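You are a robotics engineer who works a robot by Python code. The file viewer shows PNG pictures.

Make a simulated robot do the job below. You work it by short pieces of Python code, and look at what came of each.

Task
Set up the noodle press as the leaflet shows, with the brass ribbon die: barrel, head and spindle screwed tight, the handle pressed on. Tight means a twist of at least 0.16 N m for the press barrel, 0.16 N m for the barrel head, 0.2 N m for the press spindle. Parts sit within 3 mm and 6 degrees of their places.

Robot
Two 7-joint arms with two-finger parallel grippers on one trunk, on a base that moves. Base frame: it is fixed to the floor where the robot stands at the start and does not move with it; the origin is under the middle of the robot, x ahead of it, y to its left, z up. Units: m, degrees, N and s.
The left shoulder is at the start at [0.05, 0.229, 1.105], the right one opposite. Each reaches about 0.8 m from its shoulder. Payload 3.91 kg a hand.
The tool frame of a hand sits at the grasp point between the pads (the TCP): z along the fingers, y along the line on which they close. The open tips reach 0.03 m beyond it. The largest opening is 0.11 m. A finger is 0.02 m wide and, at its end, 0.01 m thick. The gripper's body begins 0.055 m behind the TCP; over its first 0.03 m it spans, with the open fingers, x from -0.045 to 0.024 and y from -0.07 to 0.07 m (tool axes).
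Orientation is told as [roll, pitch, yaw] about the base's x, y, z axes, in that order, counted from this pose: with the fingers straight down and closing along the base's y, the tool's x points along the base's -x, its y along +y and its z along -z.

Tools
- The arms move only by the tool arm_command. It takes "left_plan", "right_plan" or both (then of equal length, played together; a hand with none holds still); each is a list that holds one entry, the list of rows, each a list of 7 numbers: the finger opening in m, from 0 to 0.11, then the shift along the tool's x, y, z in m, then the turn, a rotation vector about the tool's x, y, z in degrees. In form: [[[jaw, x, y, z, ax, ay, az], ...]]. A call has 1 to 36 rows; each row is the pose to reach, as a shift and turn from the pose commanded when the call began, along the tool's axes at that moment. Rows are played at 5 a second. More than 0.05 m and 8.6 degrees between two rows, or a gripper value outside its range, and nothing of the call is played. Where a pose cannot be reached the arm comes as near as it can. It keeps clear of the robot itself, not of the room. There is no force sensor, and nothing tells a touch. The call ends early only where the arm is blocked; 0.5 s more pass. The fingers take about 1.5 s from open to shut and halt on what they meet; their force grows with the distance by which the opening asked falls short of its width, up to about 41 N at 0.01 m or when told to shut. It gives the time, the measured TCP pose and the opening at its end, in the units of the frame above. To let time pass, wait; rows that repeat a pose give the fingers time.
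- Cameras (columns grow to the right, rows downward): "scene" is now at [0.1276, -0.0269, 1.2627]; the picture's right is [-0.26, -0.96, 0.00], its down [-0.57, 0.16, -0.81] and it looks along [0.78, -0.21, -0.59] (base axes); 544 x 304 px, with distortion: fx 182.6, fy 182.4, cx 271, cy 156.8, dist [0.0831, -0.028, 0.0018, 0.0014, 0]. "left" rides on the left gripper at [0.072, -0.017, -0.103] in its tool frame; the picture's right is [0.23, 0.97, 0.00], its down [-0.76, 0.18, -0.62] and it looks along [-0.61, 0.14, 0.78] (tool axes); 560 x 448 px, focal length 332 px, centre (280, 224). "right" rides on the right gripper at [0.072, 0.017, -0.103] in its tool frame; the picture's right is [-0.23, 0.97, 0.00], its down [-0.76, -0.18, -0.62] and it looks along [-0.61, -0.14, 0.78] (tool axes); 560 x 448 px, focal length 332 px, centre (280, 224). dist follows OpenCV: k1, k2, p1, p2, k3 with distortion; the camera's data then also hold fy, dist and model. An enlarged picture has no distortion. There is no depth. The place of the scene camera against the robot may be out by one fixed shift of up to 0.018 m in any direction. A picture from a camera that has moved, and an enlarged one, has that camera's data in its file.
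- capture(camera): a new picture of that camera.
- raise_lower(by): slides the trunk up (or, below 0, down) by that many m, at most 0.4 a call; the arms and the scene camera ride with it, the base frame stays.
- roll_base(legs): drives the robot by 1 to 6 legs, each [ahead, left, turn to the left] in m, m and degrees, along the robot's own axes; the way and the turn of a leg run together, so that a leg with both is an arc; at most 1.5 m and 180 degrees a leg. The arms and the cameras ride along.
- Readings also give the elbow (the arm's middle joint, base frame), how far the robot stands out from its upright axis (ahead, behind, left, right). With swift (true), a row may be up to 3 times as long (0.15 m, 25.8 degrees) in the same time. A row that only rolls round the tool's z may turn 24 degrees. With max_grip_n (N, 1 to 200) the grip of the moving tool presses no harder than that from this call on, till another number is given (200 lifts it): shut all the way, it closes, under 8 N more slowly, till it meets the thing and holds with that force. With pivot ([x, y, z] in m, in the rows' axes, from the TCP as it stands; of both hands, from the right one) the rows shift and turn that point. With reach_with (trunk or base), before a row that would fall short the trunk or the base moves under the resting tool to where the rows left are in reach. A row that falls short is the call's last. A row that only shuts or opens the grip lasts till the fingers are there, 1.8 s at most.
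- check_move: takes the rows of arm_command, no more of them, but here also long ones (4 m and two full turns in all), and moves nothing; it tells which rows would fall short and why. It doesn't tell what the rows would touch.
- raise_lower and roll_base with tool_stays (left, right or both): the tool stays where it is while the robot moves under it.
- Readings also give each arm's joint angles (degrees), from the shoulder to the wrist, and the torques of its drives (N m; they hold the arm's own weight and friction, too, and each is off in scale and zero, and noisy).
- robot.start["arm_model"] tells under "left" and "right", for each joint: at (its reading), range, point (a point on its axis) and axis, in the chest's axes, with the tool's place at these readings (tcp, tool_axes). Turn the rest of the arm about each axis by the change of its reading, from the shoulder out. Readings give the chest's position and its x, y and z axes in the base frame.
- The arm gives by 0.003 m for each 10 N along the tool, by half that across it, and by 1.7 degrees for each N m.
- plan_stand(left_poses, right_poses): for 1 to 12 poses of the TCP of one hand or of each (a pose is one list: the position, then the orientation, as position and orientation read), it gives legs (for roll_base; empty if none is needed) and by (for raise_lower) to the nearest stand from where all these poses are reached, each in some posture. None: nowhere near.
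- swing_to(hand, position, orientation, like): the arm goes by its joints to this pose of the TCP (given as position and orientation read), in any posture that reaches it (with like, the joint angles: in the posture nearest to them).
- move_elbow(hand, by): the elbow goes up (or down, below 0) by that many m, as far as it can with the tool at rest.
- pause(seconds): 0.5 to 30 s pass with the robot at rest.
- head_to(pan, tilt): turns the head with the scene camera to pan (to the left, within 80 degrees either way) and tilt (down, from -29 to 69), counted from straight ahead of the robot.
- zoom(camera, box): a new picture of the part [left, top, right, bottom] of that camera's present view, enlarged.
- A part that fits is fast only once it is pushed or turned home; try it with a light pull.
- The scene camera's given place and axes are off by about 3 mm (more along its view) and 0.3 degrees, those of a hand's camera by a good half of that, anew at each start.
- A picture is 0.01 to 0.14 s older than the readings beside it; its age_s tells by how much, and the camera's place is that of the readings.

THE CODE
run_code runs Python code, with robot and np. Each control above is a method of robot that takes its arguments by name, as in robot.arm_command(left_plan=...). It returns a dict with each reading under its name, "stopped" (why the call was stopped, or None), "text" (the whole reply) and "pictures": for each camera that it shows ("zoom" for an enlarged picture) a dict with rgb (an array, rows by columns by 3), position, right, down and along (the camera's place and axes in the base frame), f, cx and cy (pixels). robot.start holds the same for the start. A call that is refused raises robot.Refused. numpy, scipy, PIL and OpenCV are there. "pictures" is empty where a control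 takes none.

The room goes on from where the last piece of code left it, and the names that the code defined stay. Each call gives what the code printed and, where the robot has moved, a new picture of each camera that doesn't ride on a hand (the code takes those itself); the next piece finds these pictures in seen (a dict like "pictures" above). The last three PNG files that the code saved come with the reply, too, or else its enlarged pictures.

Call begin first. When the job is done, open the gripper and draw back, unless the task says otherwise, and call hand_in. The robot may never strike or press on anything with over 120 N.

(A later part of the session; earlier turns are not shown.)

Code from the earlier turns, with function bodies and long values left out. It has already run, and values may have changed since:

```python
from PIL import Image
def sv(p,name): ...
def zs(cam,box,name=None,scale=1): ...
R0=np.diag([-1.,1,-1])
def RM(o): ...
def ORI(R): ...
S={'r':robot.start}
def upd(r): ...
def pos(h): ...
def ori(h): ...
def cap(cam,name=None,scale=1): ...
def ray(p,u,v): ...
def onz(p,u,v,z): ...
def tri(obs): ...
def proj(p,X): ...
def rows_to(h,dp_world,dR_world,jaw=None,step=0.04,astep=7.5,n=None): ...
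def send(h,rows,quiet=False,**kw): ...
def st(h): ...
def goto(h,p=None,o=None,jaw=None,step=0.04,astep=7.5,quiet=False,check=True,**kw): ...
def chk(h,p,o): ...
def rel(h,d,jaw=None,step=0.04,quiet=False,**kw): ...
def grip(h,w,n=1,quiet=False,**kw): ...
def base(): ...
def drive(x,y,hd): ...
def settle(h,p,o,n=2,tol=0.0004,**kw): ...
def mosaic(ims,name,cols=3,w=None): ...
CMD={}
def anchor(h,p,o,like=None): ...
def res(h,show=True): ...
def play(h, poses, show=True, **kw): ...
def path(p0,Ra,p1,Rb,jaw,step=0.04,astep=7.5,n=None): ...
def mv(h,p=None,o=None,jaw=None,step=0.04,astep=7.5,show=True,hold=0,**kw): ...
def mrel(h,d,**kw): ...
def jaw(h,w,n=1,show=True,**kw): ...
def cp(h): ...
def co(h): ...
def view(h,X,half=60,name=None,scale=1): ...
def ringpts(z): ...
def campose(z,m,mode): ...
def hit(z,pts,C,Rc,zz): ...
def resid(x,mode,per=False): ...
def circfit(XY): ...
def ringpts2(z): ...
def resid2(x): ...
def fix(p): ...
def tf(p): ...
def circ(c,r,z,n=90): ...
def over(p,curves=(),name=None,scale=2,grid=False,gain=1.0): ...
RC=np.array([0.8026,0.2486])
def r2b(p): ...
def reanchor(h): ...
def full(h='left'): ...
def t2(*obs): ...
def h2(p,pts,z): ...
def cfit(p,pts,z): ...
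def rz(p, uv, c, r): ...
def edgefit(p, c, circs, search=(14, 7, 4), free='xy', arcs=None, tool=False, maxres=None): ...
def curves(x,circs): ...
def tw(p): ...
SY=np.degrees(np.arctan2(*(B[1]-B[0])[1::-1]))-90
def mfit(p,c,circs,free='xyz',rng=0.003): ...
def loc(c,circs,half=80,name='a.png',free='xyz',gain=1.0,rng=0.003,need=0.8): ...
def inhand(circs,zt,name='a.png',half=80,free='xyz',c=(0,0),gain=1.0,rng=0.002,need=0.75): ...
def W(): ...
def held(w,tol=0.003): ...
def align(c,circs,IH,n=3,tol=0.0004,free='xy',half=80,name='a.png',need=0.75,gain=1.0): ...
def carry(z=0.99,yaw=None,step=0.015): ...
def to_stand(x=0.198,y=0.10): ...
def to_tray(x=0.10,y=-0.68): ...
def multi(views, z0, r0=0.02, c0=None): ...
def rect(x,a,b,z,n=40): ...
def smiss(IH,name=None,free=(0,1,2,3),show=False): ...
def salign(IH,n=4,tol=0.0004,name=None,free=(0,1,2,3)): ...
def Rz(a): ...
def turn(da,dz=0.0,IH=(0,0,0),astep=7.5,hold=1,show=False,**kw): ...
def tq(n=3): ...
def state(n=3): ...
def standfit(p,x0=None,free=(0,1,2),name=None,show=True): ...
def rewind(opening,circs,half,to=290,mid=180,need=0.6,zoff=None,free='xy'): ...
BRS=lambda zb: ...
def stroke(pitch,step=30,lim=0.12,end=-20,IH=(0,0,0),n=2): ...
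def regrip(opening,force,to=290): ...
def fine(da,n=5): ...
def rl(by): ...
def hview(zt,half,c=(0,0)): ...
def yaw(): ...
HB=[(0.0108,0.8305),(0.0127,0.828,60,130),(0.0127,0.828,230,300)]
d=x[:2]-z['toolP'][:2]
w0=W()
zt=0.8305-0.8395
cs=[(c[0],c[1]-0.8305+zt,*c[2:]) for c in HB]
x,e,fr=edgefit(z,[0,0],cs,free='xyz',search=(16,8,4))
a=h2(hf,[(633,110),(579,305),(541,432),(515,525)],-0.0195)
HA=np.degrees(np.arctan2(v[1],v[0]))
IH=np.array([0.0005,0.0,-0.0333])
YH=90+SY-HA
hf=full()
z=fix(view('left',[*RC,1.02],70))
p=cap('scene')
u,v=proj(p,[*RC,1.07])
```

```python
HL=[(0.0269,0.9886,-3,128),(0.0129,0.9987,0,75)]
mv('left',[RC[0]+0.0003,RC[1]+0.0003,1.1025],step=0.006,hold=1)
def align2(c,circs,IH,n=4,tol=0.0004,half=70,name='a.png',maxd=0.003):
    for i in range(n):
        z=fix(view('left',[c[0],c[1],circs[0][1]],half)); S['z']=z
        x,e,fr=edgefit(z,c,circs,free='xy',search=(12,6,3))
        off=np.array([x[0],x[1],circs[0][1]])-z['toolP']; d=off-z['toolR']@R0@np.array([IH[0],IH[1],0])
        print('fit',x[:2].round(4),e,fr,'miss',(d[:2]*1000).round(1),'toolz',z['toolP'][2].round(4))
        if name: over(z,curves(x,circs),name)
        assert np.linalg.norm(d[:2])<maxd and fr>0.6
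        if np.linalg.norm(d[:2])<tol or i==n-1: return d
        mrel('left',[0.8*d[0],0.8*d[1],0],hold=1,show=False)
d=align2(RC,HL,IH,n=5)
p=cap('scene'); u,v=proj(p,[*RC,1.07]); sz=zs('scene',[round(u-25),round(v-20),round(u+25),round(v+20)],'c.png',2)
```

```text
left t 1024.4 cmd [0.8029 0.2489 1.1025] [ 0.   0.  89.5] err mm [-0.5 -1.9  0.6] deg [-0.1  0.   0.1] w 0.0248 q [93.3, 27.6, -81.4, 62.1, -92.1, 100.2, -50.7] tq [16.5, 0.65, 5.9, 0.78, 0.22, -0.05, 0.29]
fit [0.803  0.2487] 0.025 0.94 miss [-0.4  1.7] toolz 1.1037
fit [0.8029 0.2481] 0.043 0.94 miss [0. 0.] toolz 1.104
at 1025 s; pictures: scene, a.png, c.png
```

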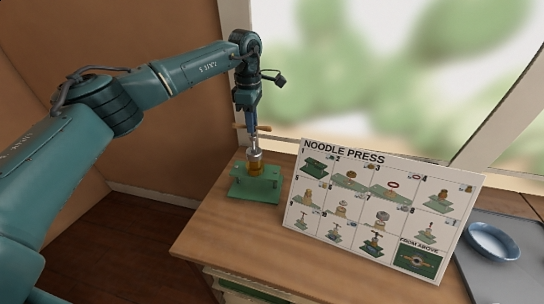

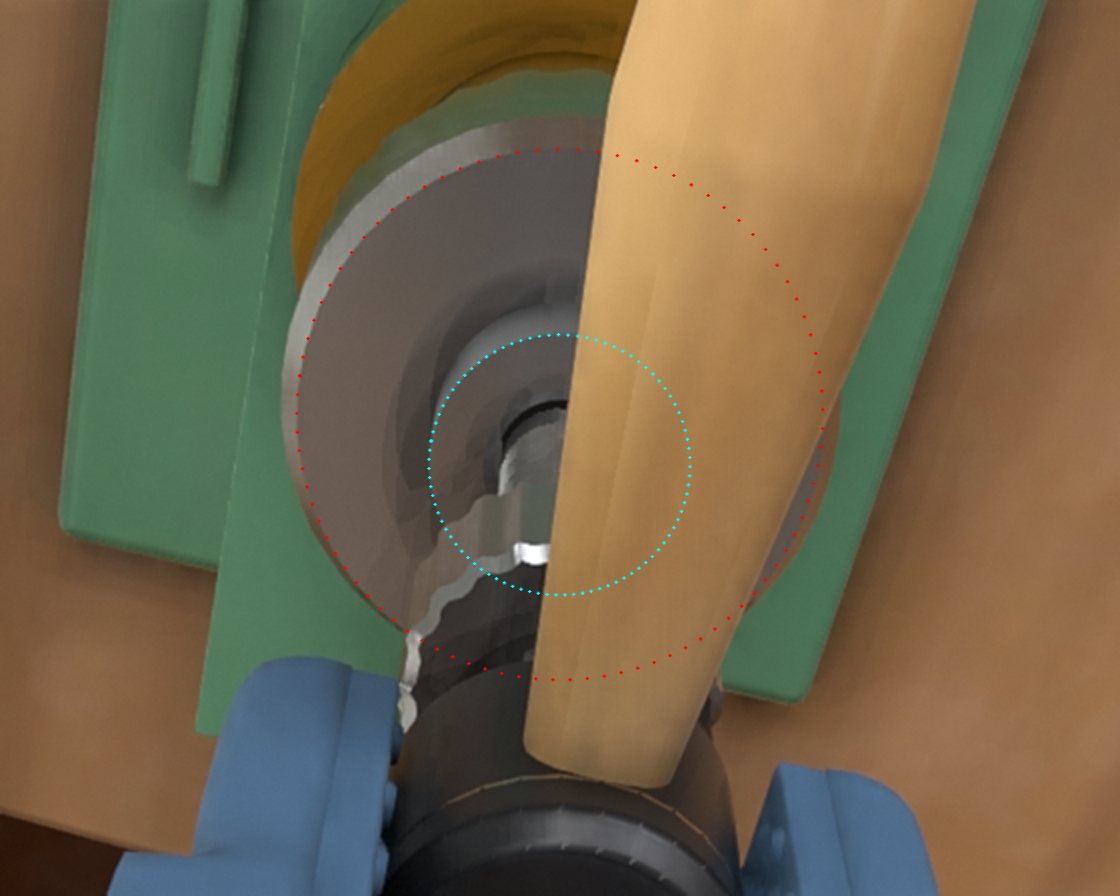

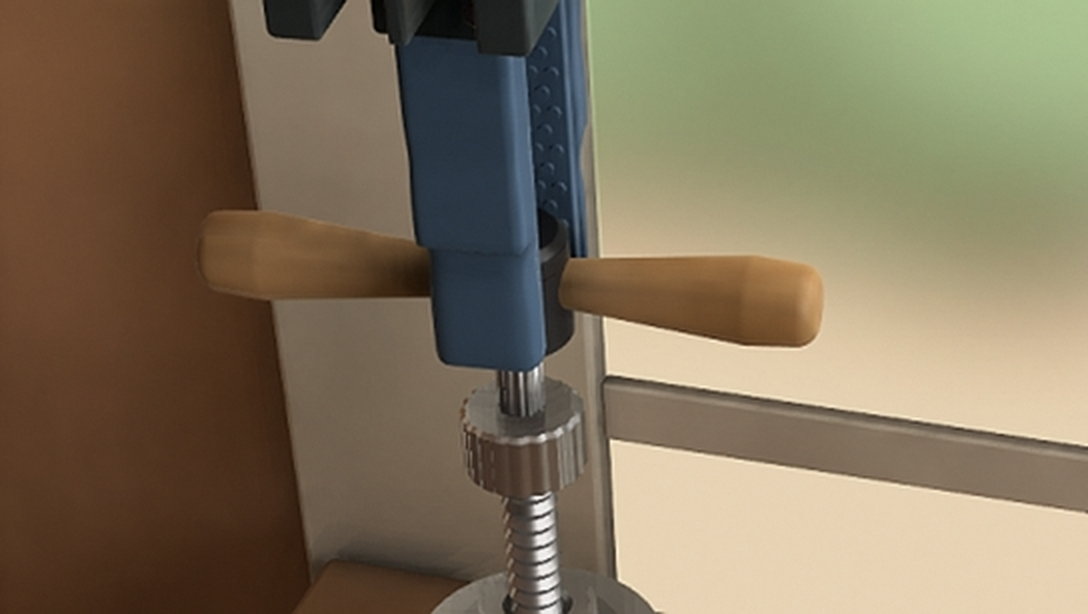

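```python
t0=tq(3)
for i in range(12):
    mrel('left',[0,0,-0.002],hold=1,show=False); t=tq(2); e=(pos('left')-cp('left'))*1000
    print('cmd %.4f z %.4f'%(cp('left')[2],pos('left')[2]),'err',e.round(1),'F~%.0f'%((t0[0]-t[0])/0.53),'tq',t.round(2),'w',W())
    if e[2]>4.5: break
z=hview(-0.014,55); x,e,fr=edgefit(z,[0,0],cs,free='xyz',search=(16,8,4)); print(x,e,fr); over(z,curves(x,cs),'a.png',gain=1.6)
sz=zs('scene',[round(u-25),round(v-20),round(u+25),round(v+20)],'c.png',2)
```

```text
cmd 1.1005 z 1.1008 err [-0.1 -1.5  0.3] F~0 tq [17.02  0.51  6.19  1.25  0.26  0.01  0.26] w 0.0248
cmd 1.0985 z 1.0987 err [ 0.9 -1.3  0.2] F~0 tq [17.08  0.6   5.9   0.94  0.21  0.02  0.26] w 0.0248
cmd 1.0965 z 1.0977 err [-0.1 -1.5  1.2] F~2 tq [15.89  1.27  5.5   0.6  -0.01  0.34  0.29] w 0.0248
cmd 1.0945 z 1.0946 err [ 0.5 -1.2  0.1] F~0 tq [17.02  1.27  5.96  0.4  -0.22  0.35  0.24] w 0.0248
cmd 1.0925 z 1.0935 err [ 0.4 -0.6  1. ] F~1 tq [16.45  1.8   5.65  0.02 -0.45 -0.02  0.21] w 0.0248
cmd 1.0905 z 1.0907 err [-0.3 -0.9  0.2] F~-0 tq [17.2   1.34  5.89  0.22 -0.36 -0.26  0.32] w 0.0248
cmd 1.0885 z 1.0901 err [-0.1 -1.2  1.6] F~-1 tq [17.48  0.7   6.44  0.58  0.   -0.    0.26] w 0.0248
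cmd 1.0865 z 1.0871 err [-0.1 -1.2  0.6] F~0 tq [16.96  1.21  6.02  0.46 -0.16  0.27  0.28] w 0.0248
cmd 1.0845 z 1.0849 err [-0.6 -3.1  0.4] F~1 tq [16.48  1.08  5.72  0.52  0.05  0.24  0.24] w 0.0248
cmd 1.0825 z 1.0849 err [-0.6 -3.1  2.4] F~5 tq [14.31  1.16  4.68  0.02 -0.32  0.06  0.18] w 0.0248
cmd 1.0805 z 1.0849 err [-0.8 -3.   4.4] F~10 tq [11.62  1.96  3.49  0.64 -0.16  0.64  0.26] w 0.0248
cmd 1.0785 z 1.0849 err [-0.8 -3.   6.4] F~13 tq [10.14  1.73  2.7   0.4  -0.1   0.62  0.24] w 0.0248
[-0.0004 -0.0003  0.0004  0.    ] 0.088 0.84
at 1039 s; pictures: scene, a.png, c.png
```

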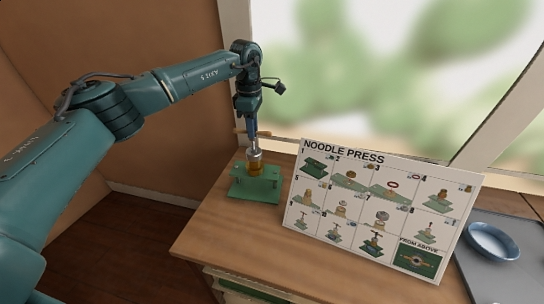

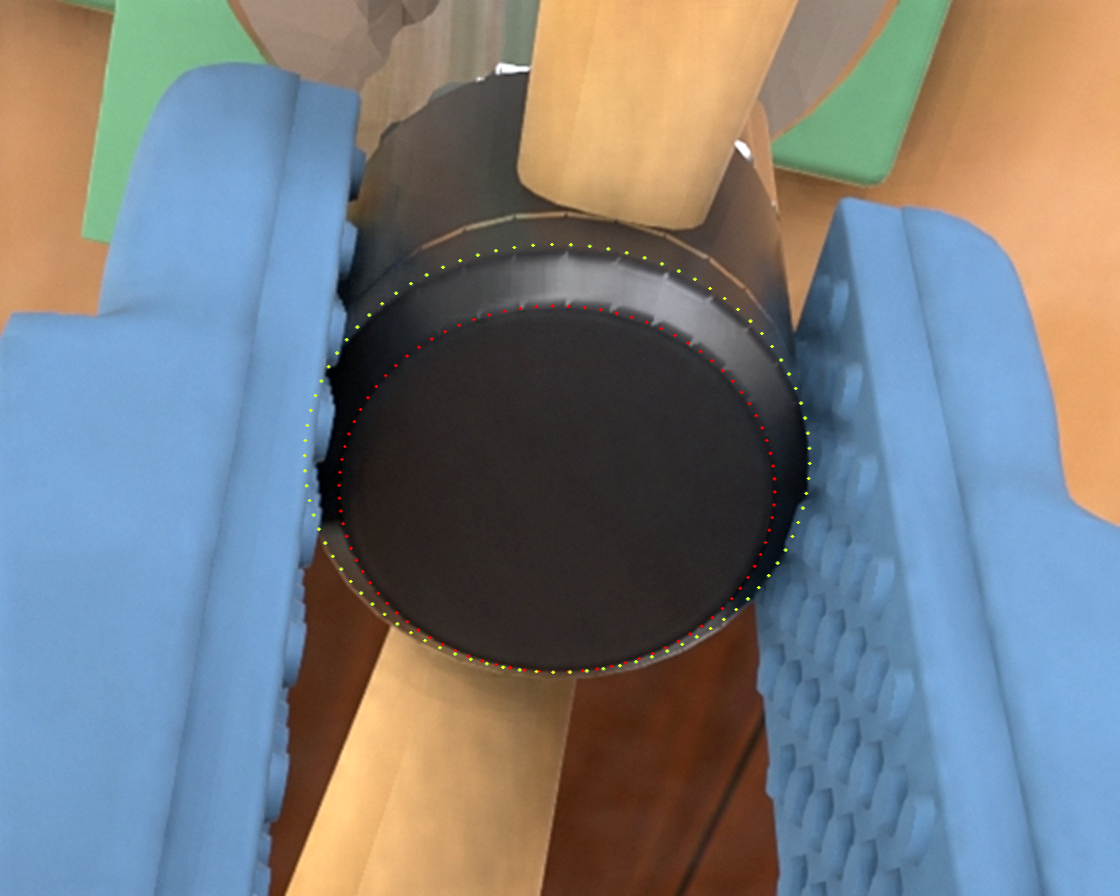

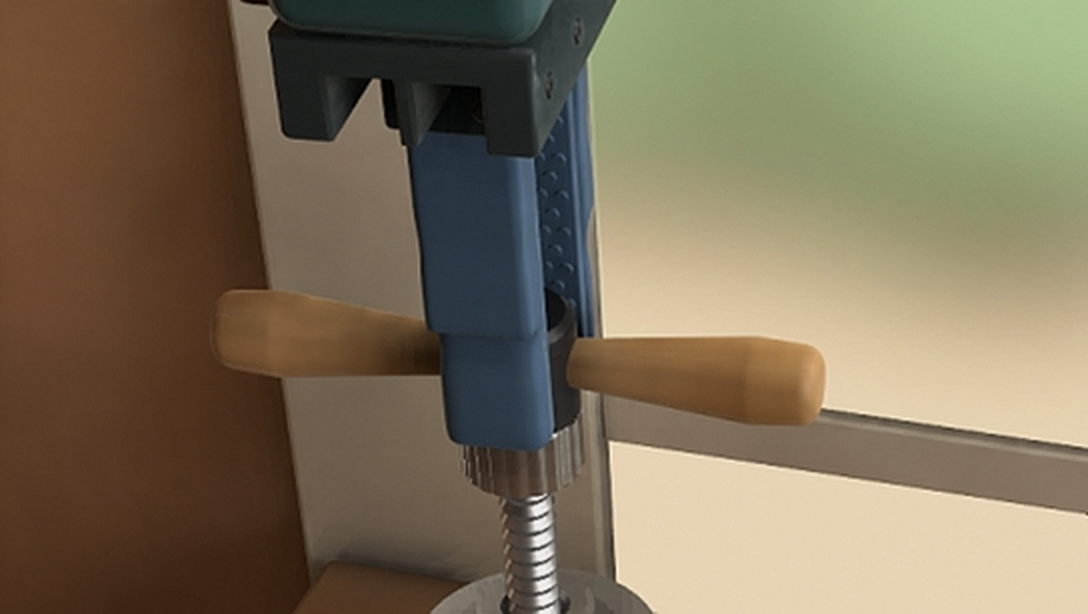

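```python
print(CMD)
print(cp('left'), co('left'))
```

```text
{'left': (array([0.8026, 0.2503, 1.0785]), array([[-0.0091, -1.    ,  0.    ],
       [-1.    ,  0.0091,  0.    ],
       [ 0.    ,  0.    , -1.    ]]))}
[0.8026 0.2503 1.0785] [ 0.      0.     89.4788]
at 1039 s; pictures: none, as the robot has not moved
```

```python
state()
p=cap('left','a.png',1.6)
print(p['position'],p['along'])
s=cap('scene','s.png',2)
```

```text
yaw 89.5 q7 -50.4 err [-0.8 -3.   6.4] [-0.3  -0.3   0.12] tq [10.36  1.98  3.04  0.53 -0.05  0.71  0.25] w 0.0248
[0.8181 0.1751 1.1876] [-0.1351  0.6056 -0.7842]
at 1040 s; pictures: scene, a.png, s.png
```

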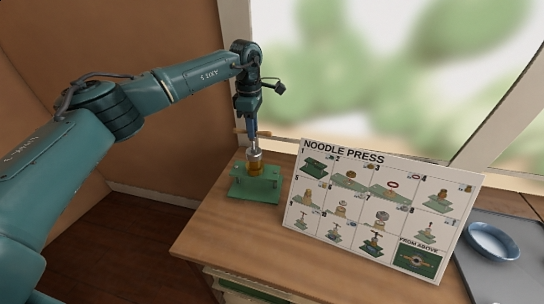

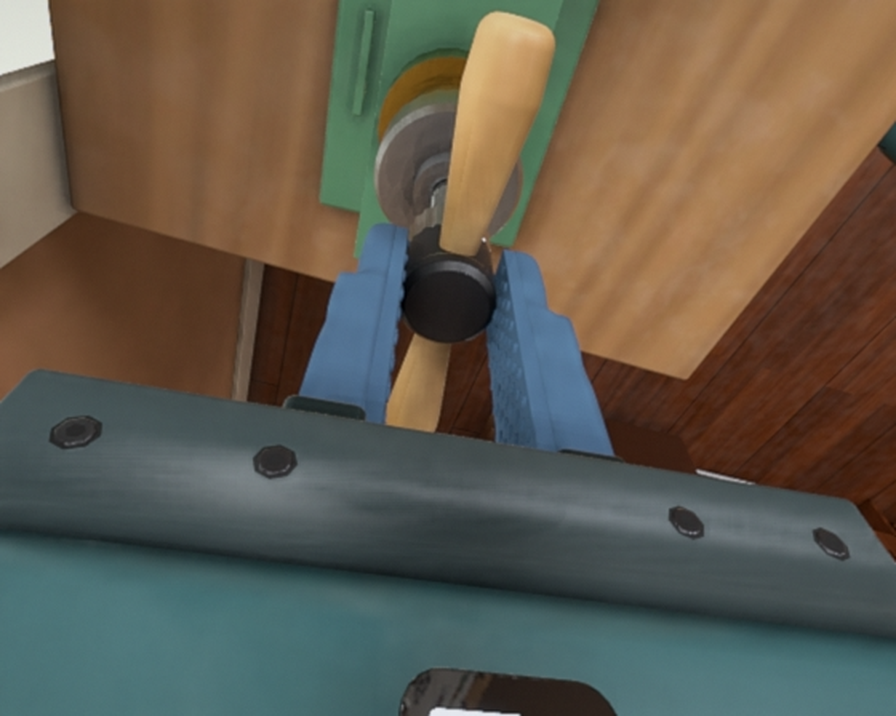

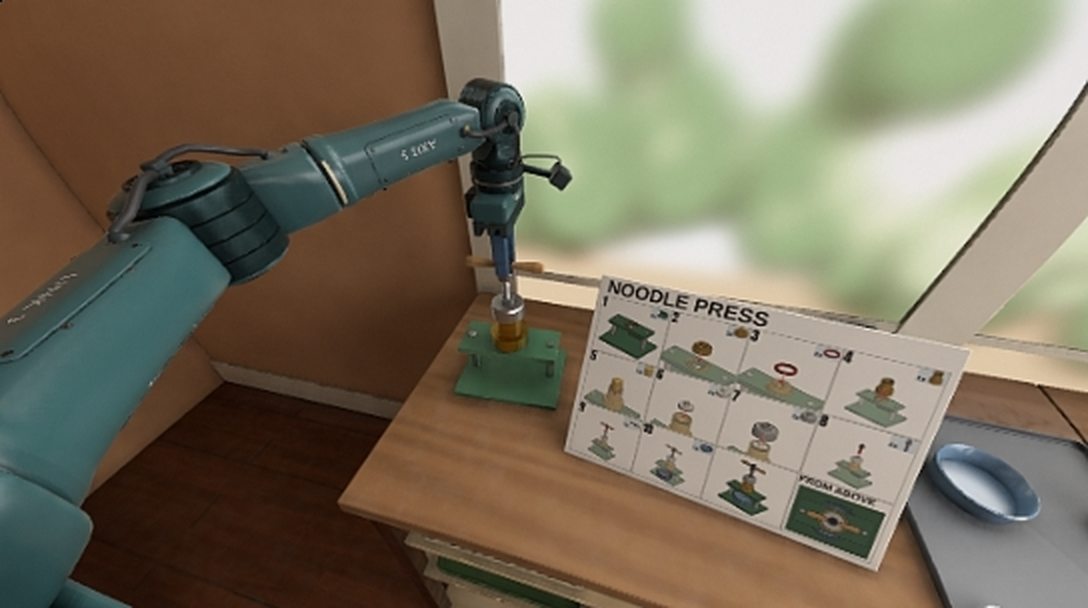

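```python
for z in [1.0765,1.0745]:
    mv('left',[0.8026,0.2503,z],step=0.002,hold=2,show=False); print(z,pos('left')); state(2)
for z in [1.080,1.085,1.087,1.089]:
    mv('left',[0.8026,0.2495,z],step=0.002,hold=2,show=False); print(z,pos('left')); state(2)
```

```text
1.0765 [0.8018 0.2473 1.0849]
yaw 89.5 q7 -50.4 err [-0.8 -3.   8.4] [-0.3  -0.3   0.12] tq [10.18  1.36  2.7   0.08 -0.06  0.68  0.17] w 0.0248
1.0745 [0.8018 0.2473 1.0848]
yaw 89.5 q7 -50.5 err [-0.8 -3.  10.3] [-0.3  -0.4   0.12] tq [7.94 1.1  1.89 0.86 0.2  0.33 0.26] w 0.0248
1.08 [0.802  0.2472 1.0849]
yaw 89.5 q7 -50.5 err [-0.6 -2.3  4.8] [-0.2  -0.2   0.12] tq [12.6   0.55  4.31  0.64 -0.1  -0.22  0.32] w 0.0248
1.085 [0.802  0.2473 1.0849]
yaw 89.5 q7 -50.3 err [-0.6 -2.2 -0.1] [-0.3  -0.2   0.12] tq [18.14  1.64  6.68  0.37 -0.1   0.46  0.2 ] w 0.0248
1.087 [0.802  0.2473 1.0849]
yaw 89.5 q7 -50.3 err [-0.6 -2.2 -2.1] [-0.3  -0.1   0.12] tq [19.45  1.36  6.72  0.77 -0.2   0.55  0.23] w 0.0248
1.089 [0.802  0.2474 1.0849]
yaw 89.5 q7 -50.2 err [-0.6 -2.1 -4.1] [-0.3  -0.1   0.02] tq [20.58  2.    7.68 -0.04 -0.5   0.84  0.22] w 0.0248
at 1048 s; pictures: scene
```

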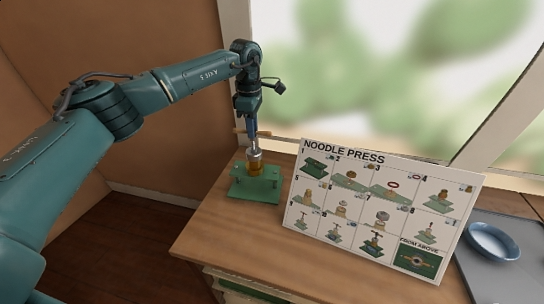

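```python
mv('left',[0.8022,0.2480,1.0835],step=0.003,hold=2,show=False); state(2)
jaw('left',0.047,n=3,show=False); print(W(),pos('left'))
mv('left',[0.8022,0.2480,1.135],step=0.01,hold=1,show=False); state(1)
p=cap('left','a.png',1.6)
```

```text
yaw 89.5 q7 -50.3 err [-0.2 -0.8  1.4] [-0.2  -0.2   0.12] tq [16.09  0.74  5.38  0.68  0.21  0.11  0.26] w 0.0248
0.0468 [0.8022 0.2472 1.0835]
yaw 89.5 q7 -51.1 err [-0.2 -1.3 -1.7] [-0.2  -0.2   0.02] tq [17.68  0.34  6.17  0.69  0.3   0.11  0.26] w 0.0468
at 1052 s; pictures: scene, a.png
```

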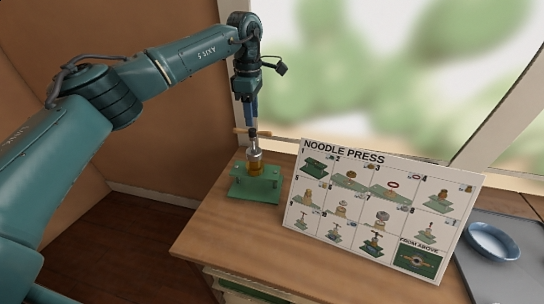

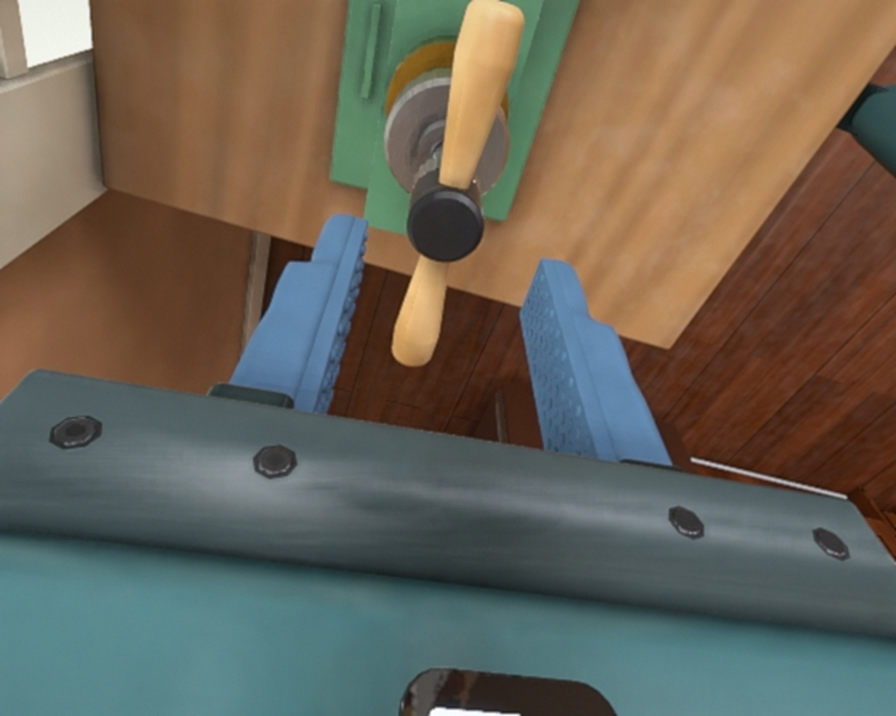

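```python
mv('left',[0.8022,0.2480,1.15],step=0.02,show=False)
mv('left',[0.66,0.25,1.15],step=0.02,show=False)
mv('left',[0.64,0.25,1.12],[0,0,0],step=0.02,show=False)
mv('left',[0.66,0.25,1.06],[0,-30,0],step=0.02,hold=1,show=True)
p1=cap('left','a.png',1.6)
z=view('left',[0.8026,0.2486,1.04],60,'b.png',1.5)
```

```text
left t 1058.7 cmd [0.66 0.25 1.06] [  0. -30.  -0.] err mm [-1.7  1.9  1.7] deg [ 0.1 -0.2  0.3] w 0.0468 q [88.0, 54.1, -86.0, 128.3, -119.1, 87.1, -100.3] tq [10.38, 0.64, 6.53, 0.46, -0.4, -0.18, 0.33]
at 1059 s; pictures: scene, a.png, b.png
```

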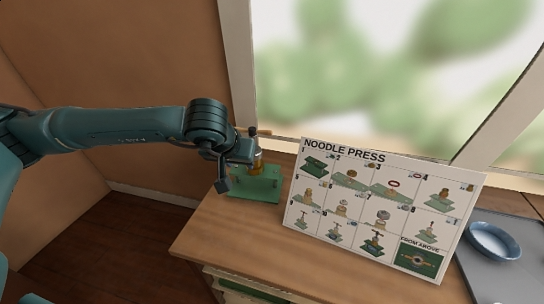

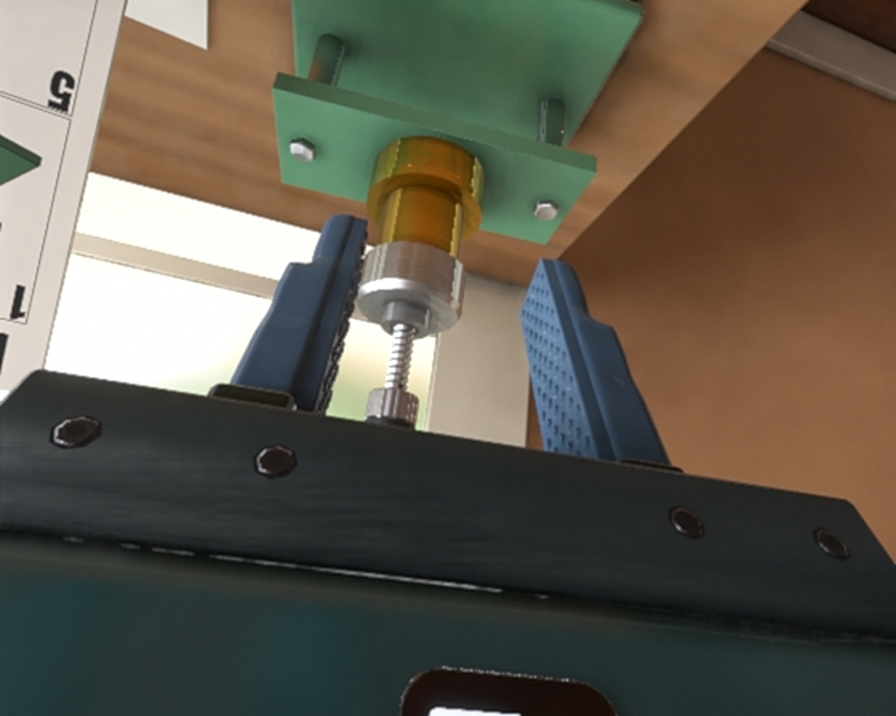

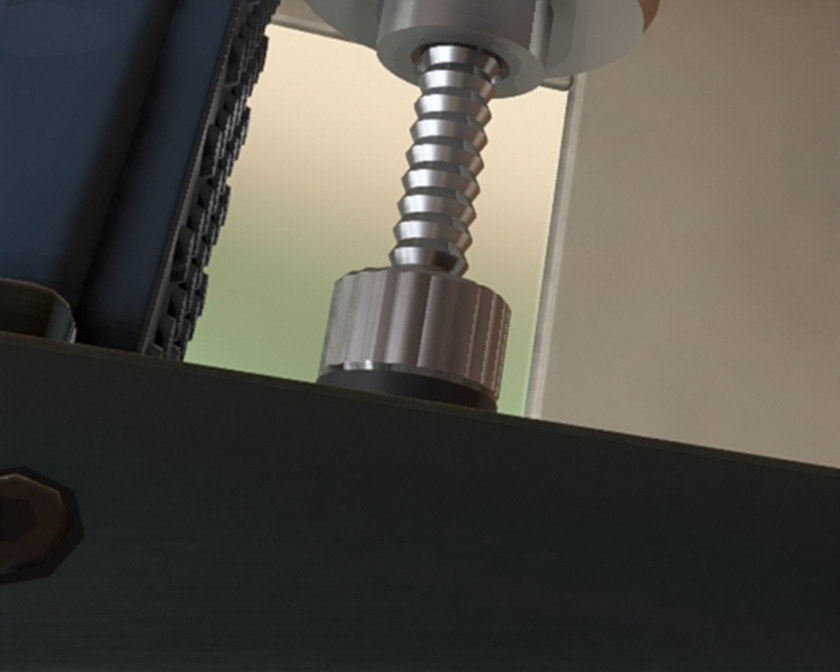

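```python
print(S['r']['text'])
chk('left',[0.66,0.25,0.93],[0,-20,0])
```

```text
t: 1058.7
left_position: [0.6583, 0.2519, 1.0617]
left_orientation: [0.1, -30.2, 0.2]
left_width: 0.0468
left_joint angles: [88.0, 54.1, -86.0, 128.3, -119.1, 87.1, -100.3]
left_joint torques: [10.38, 0.64, 6.53, 0.46, -0.4, -0.18, 0.33]
left_elbow: [0.4888, 0.5391, 1.2109]
right_position: [0.4772, -0.2935, 1.2513]
right_orientation: [-0.1, 0.1, -5.3]
right_width: 0.11
right_joint angles: [-1.8, 112.0, 32.8, 112.7, -56.4, 107.2, -145.2]
right_joint torques: [4.12, 7.22, 5.65, -2.25, -0.14, -0.08, 0.02]
right_elbow: [0.2222, -0.4195, 1.3425]
left joints allow a turn about the tool's z of: [80.0, -290.0]
trunk travel left (down, up): [-0.441, 0.062]
robot x, y, heading: [0.1986, 0.1005, -5.2]
stands out: [0.47, 0.295, 0.528, 0.584]
chest position: [0.1991, 0.0969, 1.2164]
chest axes: [[0.9958, -0.0914, 0.0001], [0.0914, 0.9958, 0.0], [-0.0001, 0.0, 1.0]]
head pan, tilt: [14.9, 40.0]
at 1059 s; pictures: scene
```

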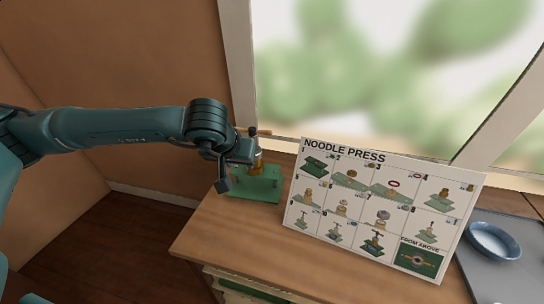

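```python
print(chk('left',[0.68,0.25,0.92],[0,-15,0]))
mv('left',[0.68,0.25,0.98],[0,-15,0],jaw=0.11,step=0.02,hold=1,show=True)
B1=full(); Image.fromarray(np.asarray(B1['rgb']).astype(np.uint8)).resize((1120,896),Image.LANCZOS).save('a.png')
mv('left',[0.69,0.25,0.90],[0,-15,0],jaw=0.11,step=0.02,hold=1,show=True)
B2=full(); Image.fromarray(np.asarray(B2['rgb']).astype(np.uint8)).resize((1120,896),Image.LANCZOS).save('b.png')
```

```text
every row is in reach
left t 1060.1 cmd [0.68 0.25 0.98] [  0. -15.   0.] err mm [ 0.4 -0.2  0.2] deg [0.1 0.1 0.2] w 0.1099 q [80.8, 49.0, -88.9, 112.6, -111.9, 81.9, -109.5] tq [12.55, 1.17, 6.81, 1.56, 0.04, 0.04, 0.28]
left t 1061.5 cmd [0.69 0.25 0.9 ] [  0. -15.  -0.] err mm [-1.8 -1.1 -1.7] deg [0.1 0.  0.1] w 0.1099 q [72.7, 46.0, -93.0, 105.7, -120.4, 73.2, -109.5] tq [12.73, 1.61, 6.46, 1.66, -0.02, -0.03, 0.3]
at 1062 s; pictures: scene, a.png, b.png
```

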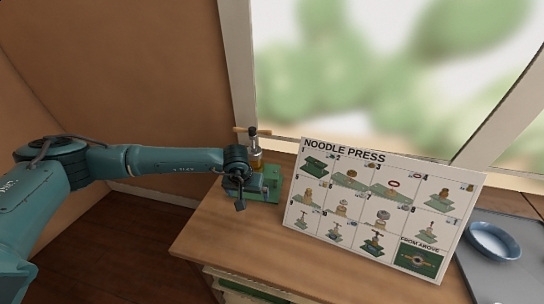

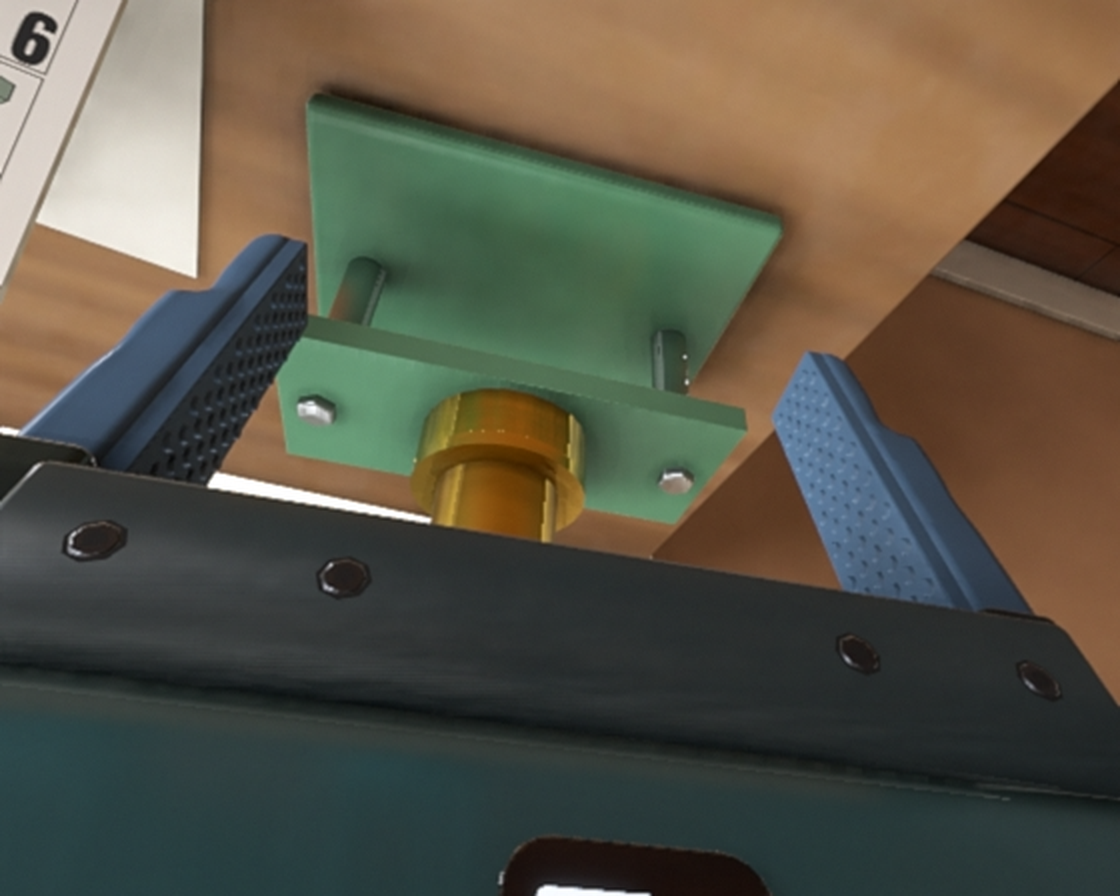

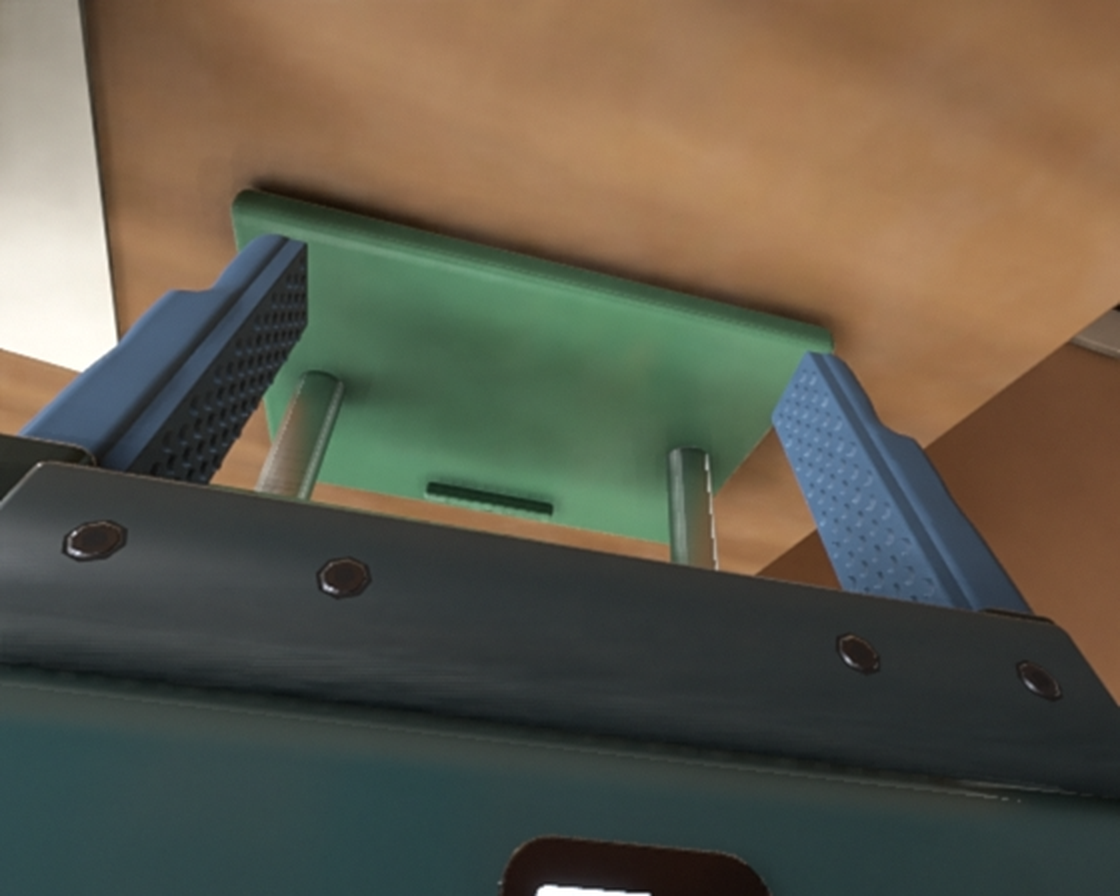

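```python
print(t2((B1,310,106),(B2,233,207)))
print(t2((B1,366,259),(B2,322,372)))
print(t2((B1,669,331),(B2,688,448)))
for z in (0.810,0.812,0.814):
    print(z,h2(B1,[(366,259),(669,331),(309,107),(780,233)],z).round(4).tolist())
    print(z,h2(B2,[(322,372),(688,448),(233,208),(428,482),(552,504)],z).round(4).tolist())
zb=view('left',[0.845,0.248,0.812],45,'a.png',2); zb=fix(zb)
zc=view('left',[0.726,0.16,0.808],45,'b.png',2); zc=fix(zc)
```

```text
(array([0.7291, 0.1507, 0.8092]), [0.0002, 0.0002])
(array([0.796 , 0.1723, 0.8103]), [0.0007, 0.0007])
(array([0.7957, 0.3206, 0.8144]), [0.0009, 0.0009])
0.81 [[0.796, 0.1716, 0.81], [0.8, 0.3214, 0.81], [0.7292, 0.1507, 0.81], [0.7336, 0.3469, 0.81]]
0.81 [[0.7965, 0.1728, 0.81], [0.8006, 0.3238, 0.81], [0.7286, 0.1509, 0.81], [0.8619, 0.2178, 0.81], [0.8626, 0.2782, 0.81]]
0.812 [[0.7943, 0.172, 0.812], [0.7982, 0.3207, 0.812], [0.728, 0.1514, 0.812], [0.7324, 0.346, 0.812]]
0.812 [[0.7941, 0.1735, 0.812], [0.7982, 0.3227, 0.812], [0.727, 0.1518, 0.812], [0.8587, 0.218, 0.812], [0.8594, 0.2776, 0.812]]
0.814 [[0.7926, 0.1725, 0.814], [0.7965, 0.3199, 0.814], [0.7269, 0.152, 0.814], [0.7312, 0.3451, 0.814]]
0.814 [[0.7917, 0.1742, 0.814], [0.7957, 0.3216, 0.814], [0.7254, 0.1527, 0.814], [0.8555, 0.2181, 0.814], [0.8562, 0.2771, 0.814]]
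at 1062 s; pictures: a.png, b.png
```

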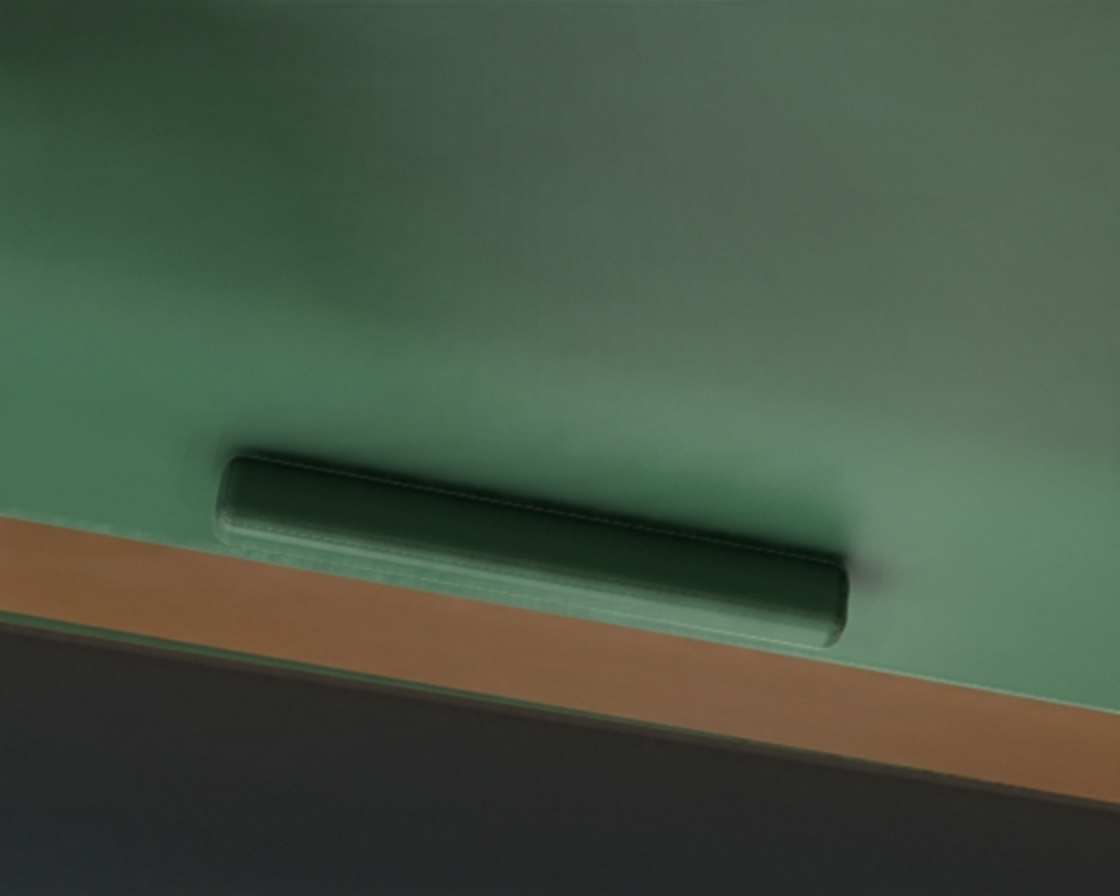

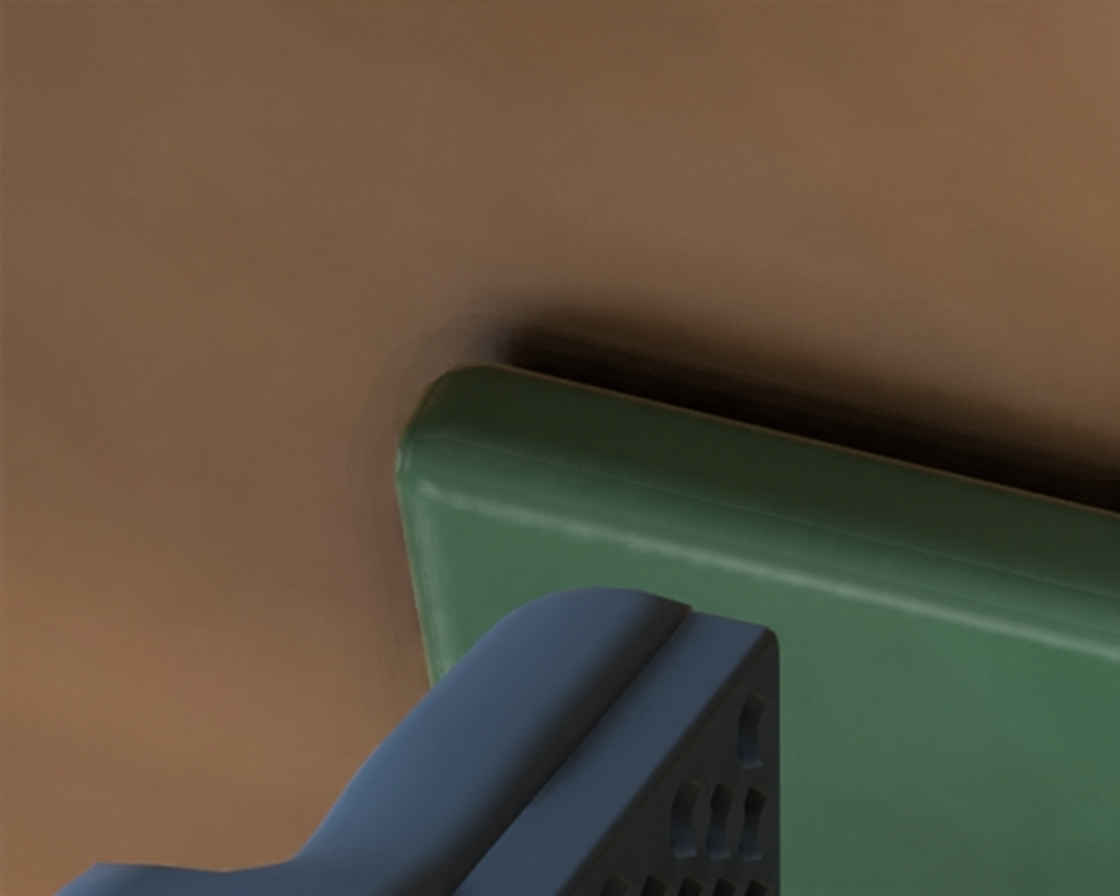

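```python
mv('left',[0.66,0.25,1.0],[0,-10,0],step=0.02,show=False)
mv('left',[0.64,0.25,1.02],[0,0,0],step=0.02,show=False)
carry(1.02,step=0.03)
print(cp('left'))
b=base(); drive(b[0]-0.02,b[1],-5.1); drive(0.13,-0.2,-5.1); reanchor('left')
upd(robot.head_to(pan=0,tilt=35))
s=cap('scene','s.png',2)
```

```text
[0.6051 0.2643 1.02  ]
base [ 0.1775  0.1015 -4.9   ] None t 1066.0 out [0.437, 0.295, 0.528, 0.584]
base [ 0.1283 -0.2026 -4.6   ] None t 1069.6 out [0.437, 0.295, 0.528, 0.584]
left t 1070.3 cmd [ 0.5393 -0.0307  1.0214] [0.  0.  0.3] err mm [ 0.5 -0.5 -1.2] deg [-0.2  0.1  0. ] w 0.1099 q [83.9, 53.8, -83.3, 119.2, -92.1, 93.2, -109.5] tq [11.85, 0.6, 6.47, 0.73, 0.26, -0.05, 0.22]
at 1072 s; pictures: scene, s.png
```

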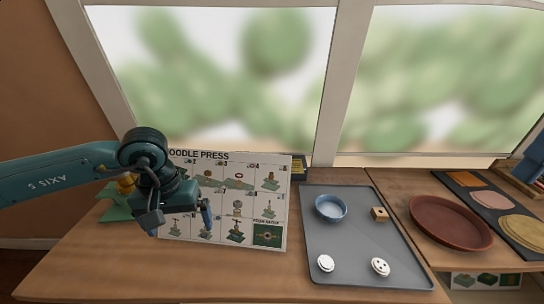

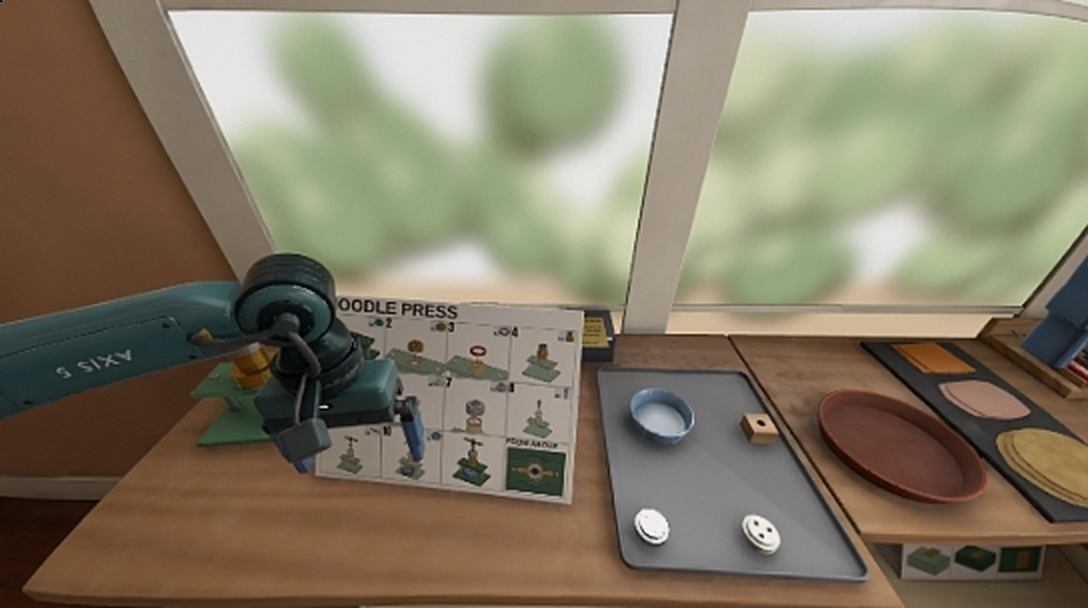

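```python
mv('left',[0.54,-0.12,0.98],[0,0,-10],step=0.025,hold=1,show=True)
p=full(); Image.fromarray(np.asarray(p['rgb']).astype(np.uint8)).resize((1120,896),Image.LANCZOS).rotate(180).save('a.png')
z=view('left',[0.60,-0.225,0.845],75); Image.fromarray(np.asarray(z['rgb']).astype(np.uint8)).resize((1120,896),Image.LANCZOS).rotate(180).save('b.png')
z2=view('left',[0.63,-0.07,0.845],100); Image.fromarray(np.asarray(z2['rgb']).astype(np.uint8)).resize((1120,896),Image.LANCZOS).rotate(180).save('c.png')
```

```text
left t 1072.9 cmd [ 0.54 -0.12  0.98] [  0.   0. -10.] err mm [-3.4  0.   0. ] deg [0.  0.2 0.1] w 0.1099 q [80.1, 37.1, -86.9, 113.1, -98.2, 90.7, -109.2] tq [12.25, 0.54, 7.33, 1.33, 0.26, -0.01, 0.28]
at 1073 s; pictures: scene, a.png, b.png, c.png
```

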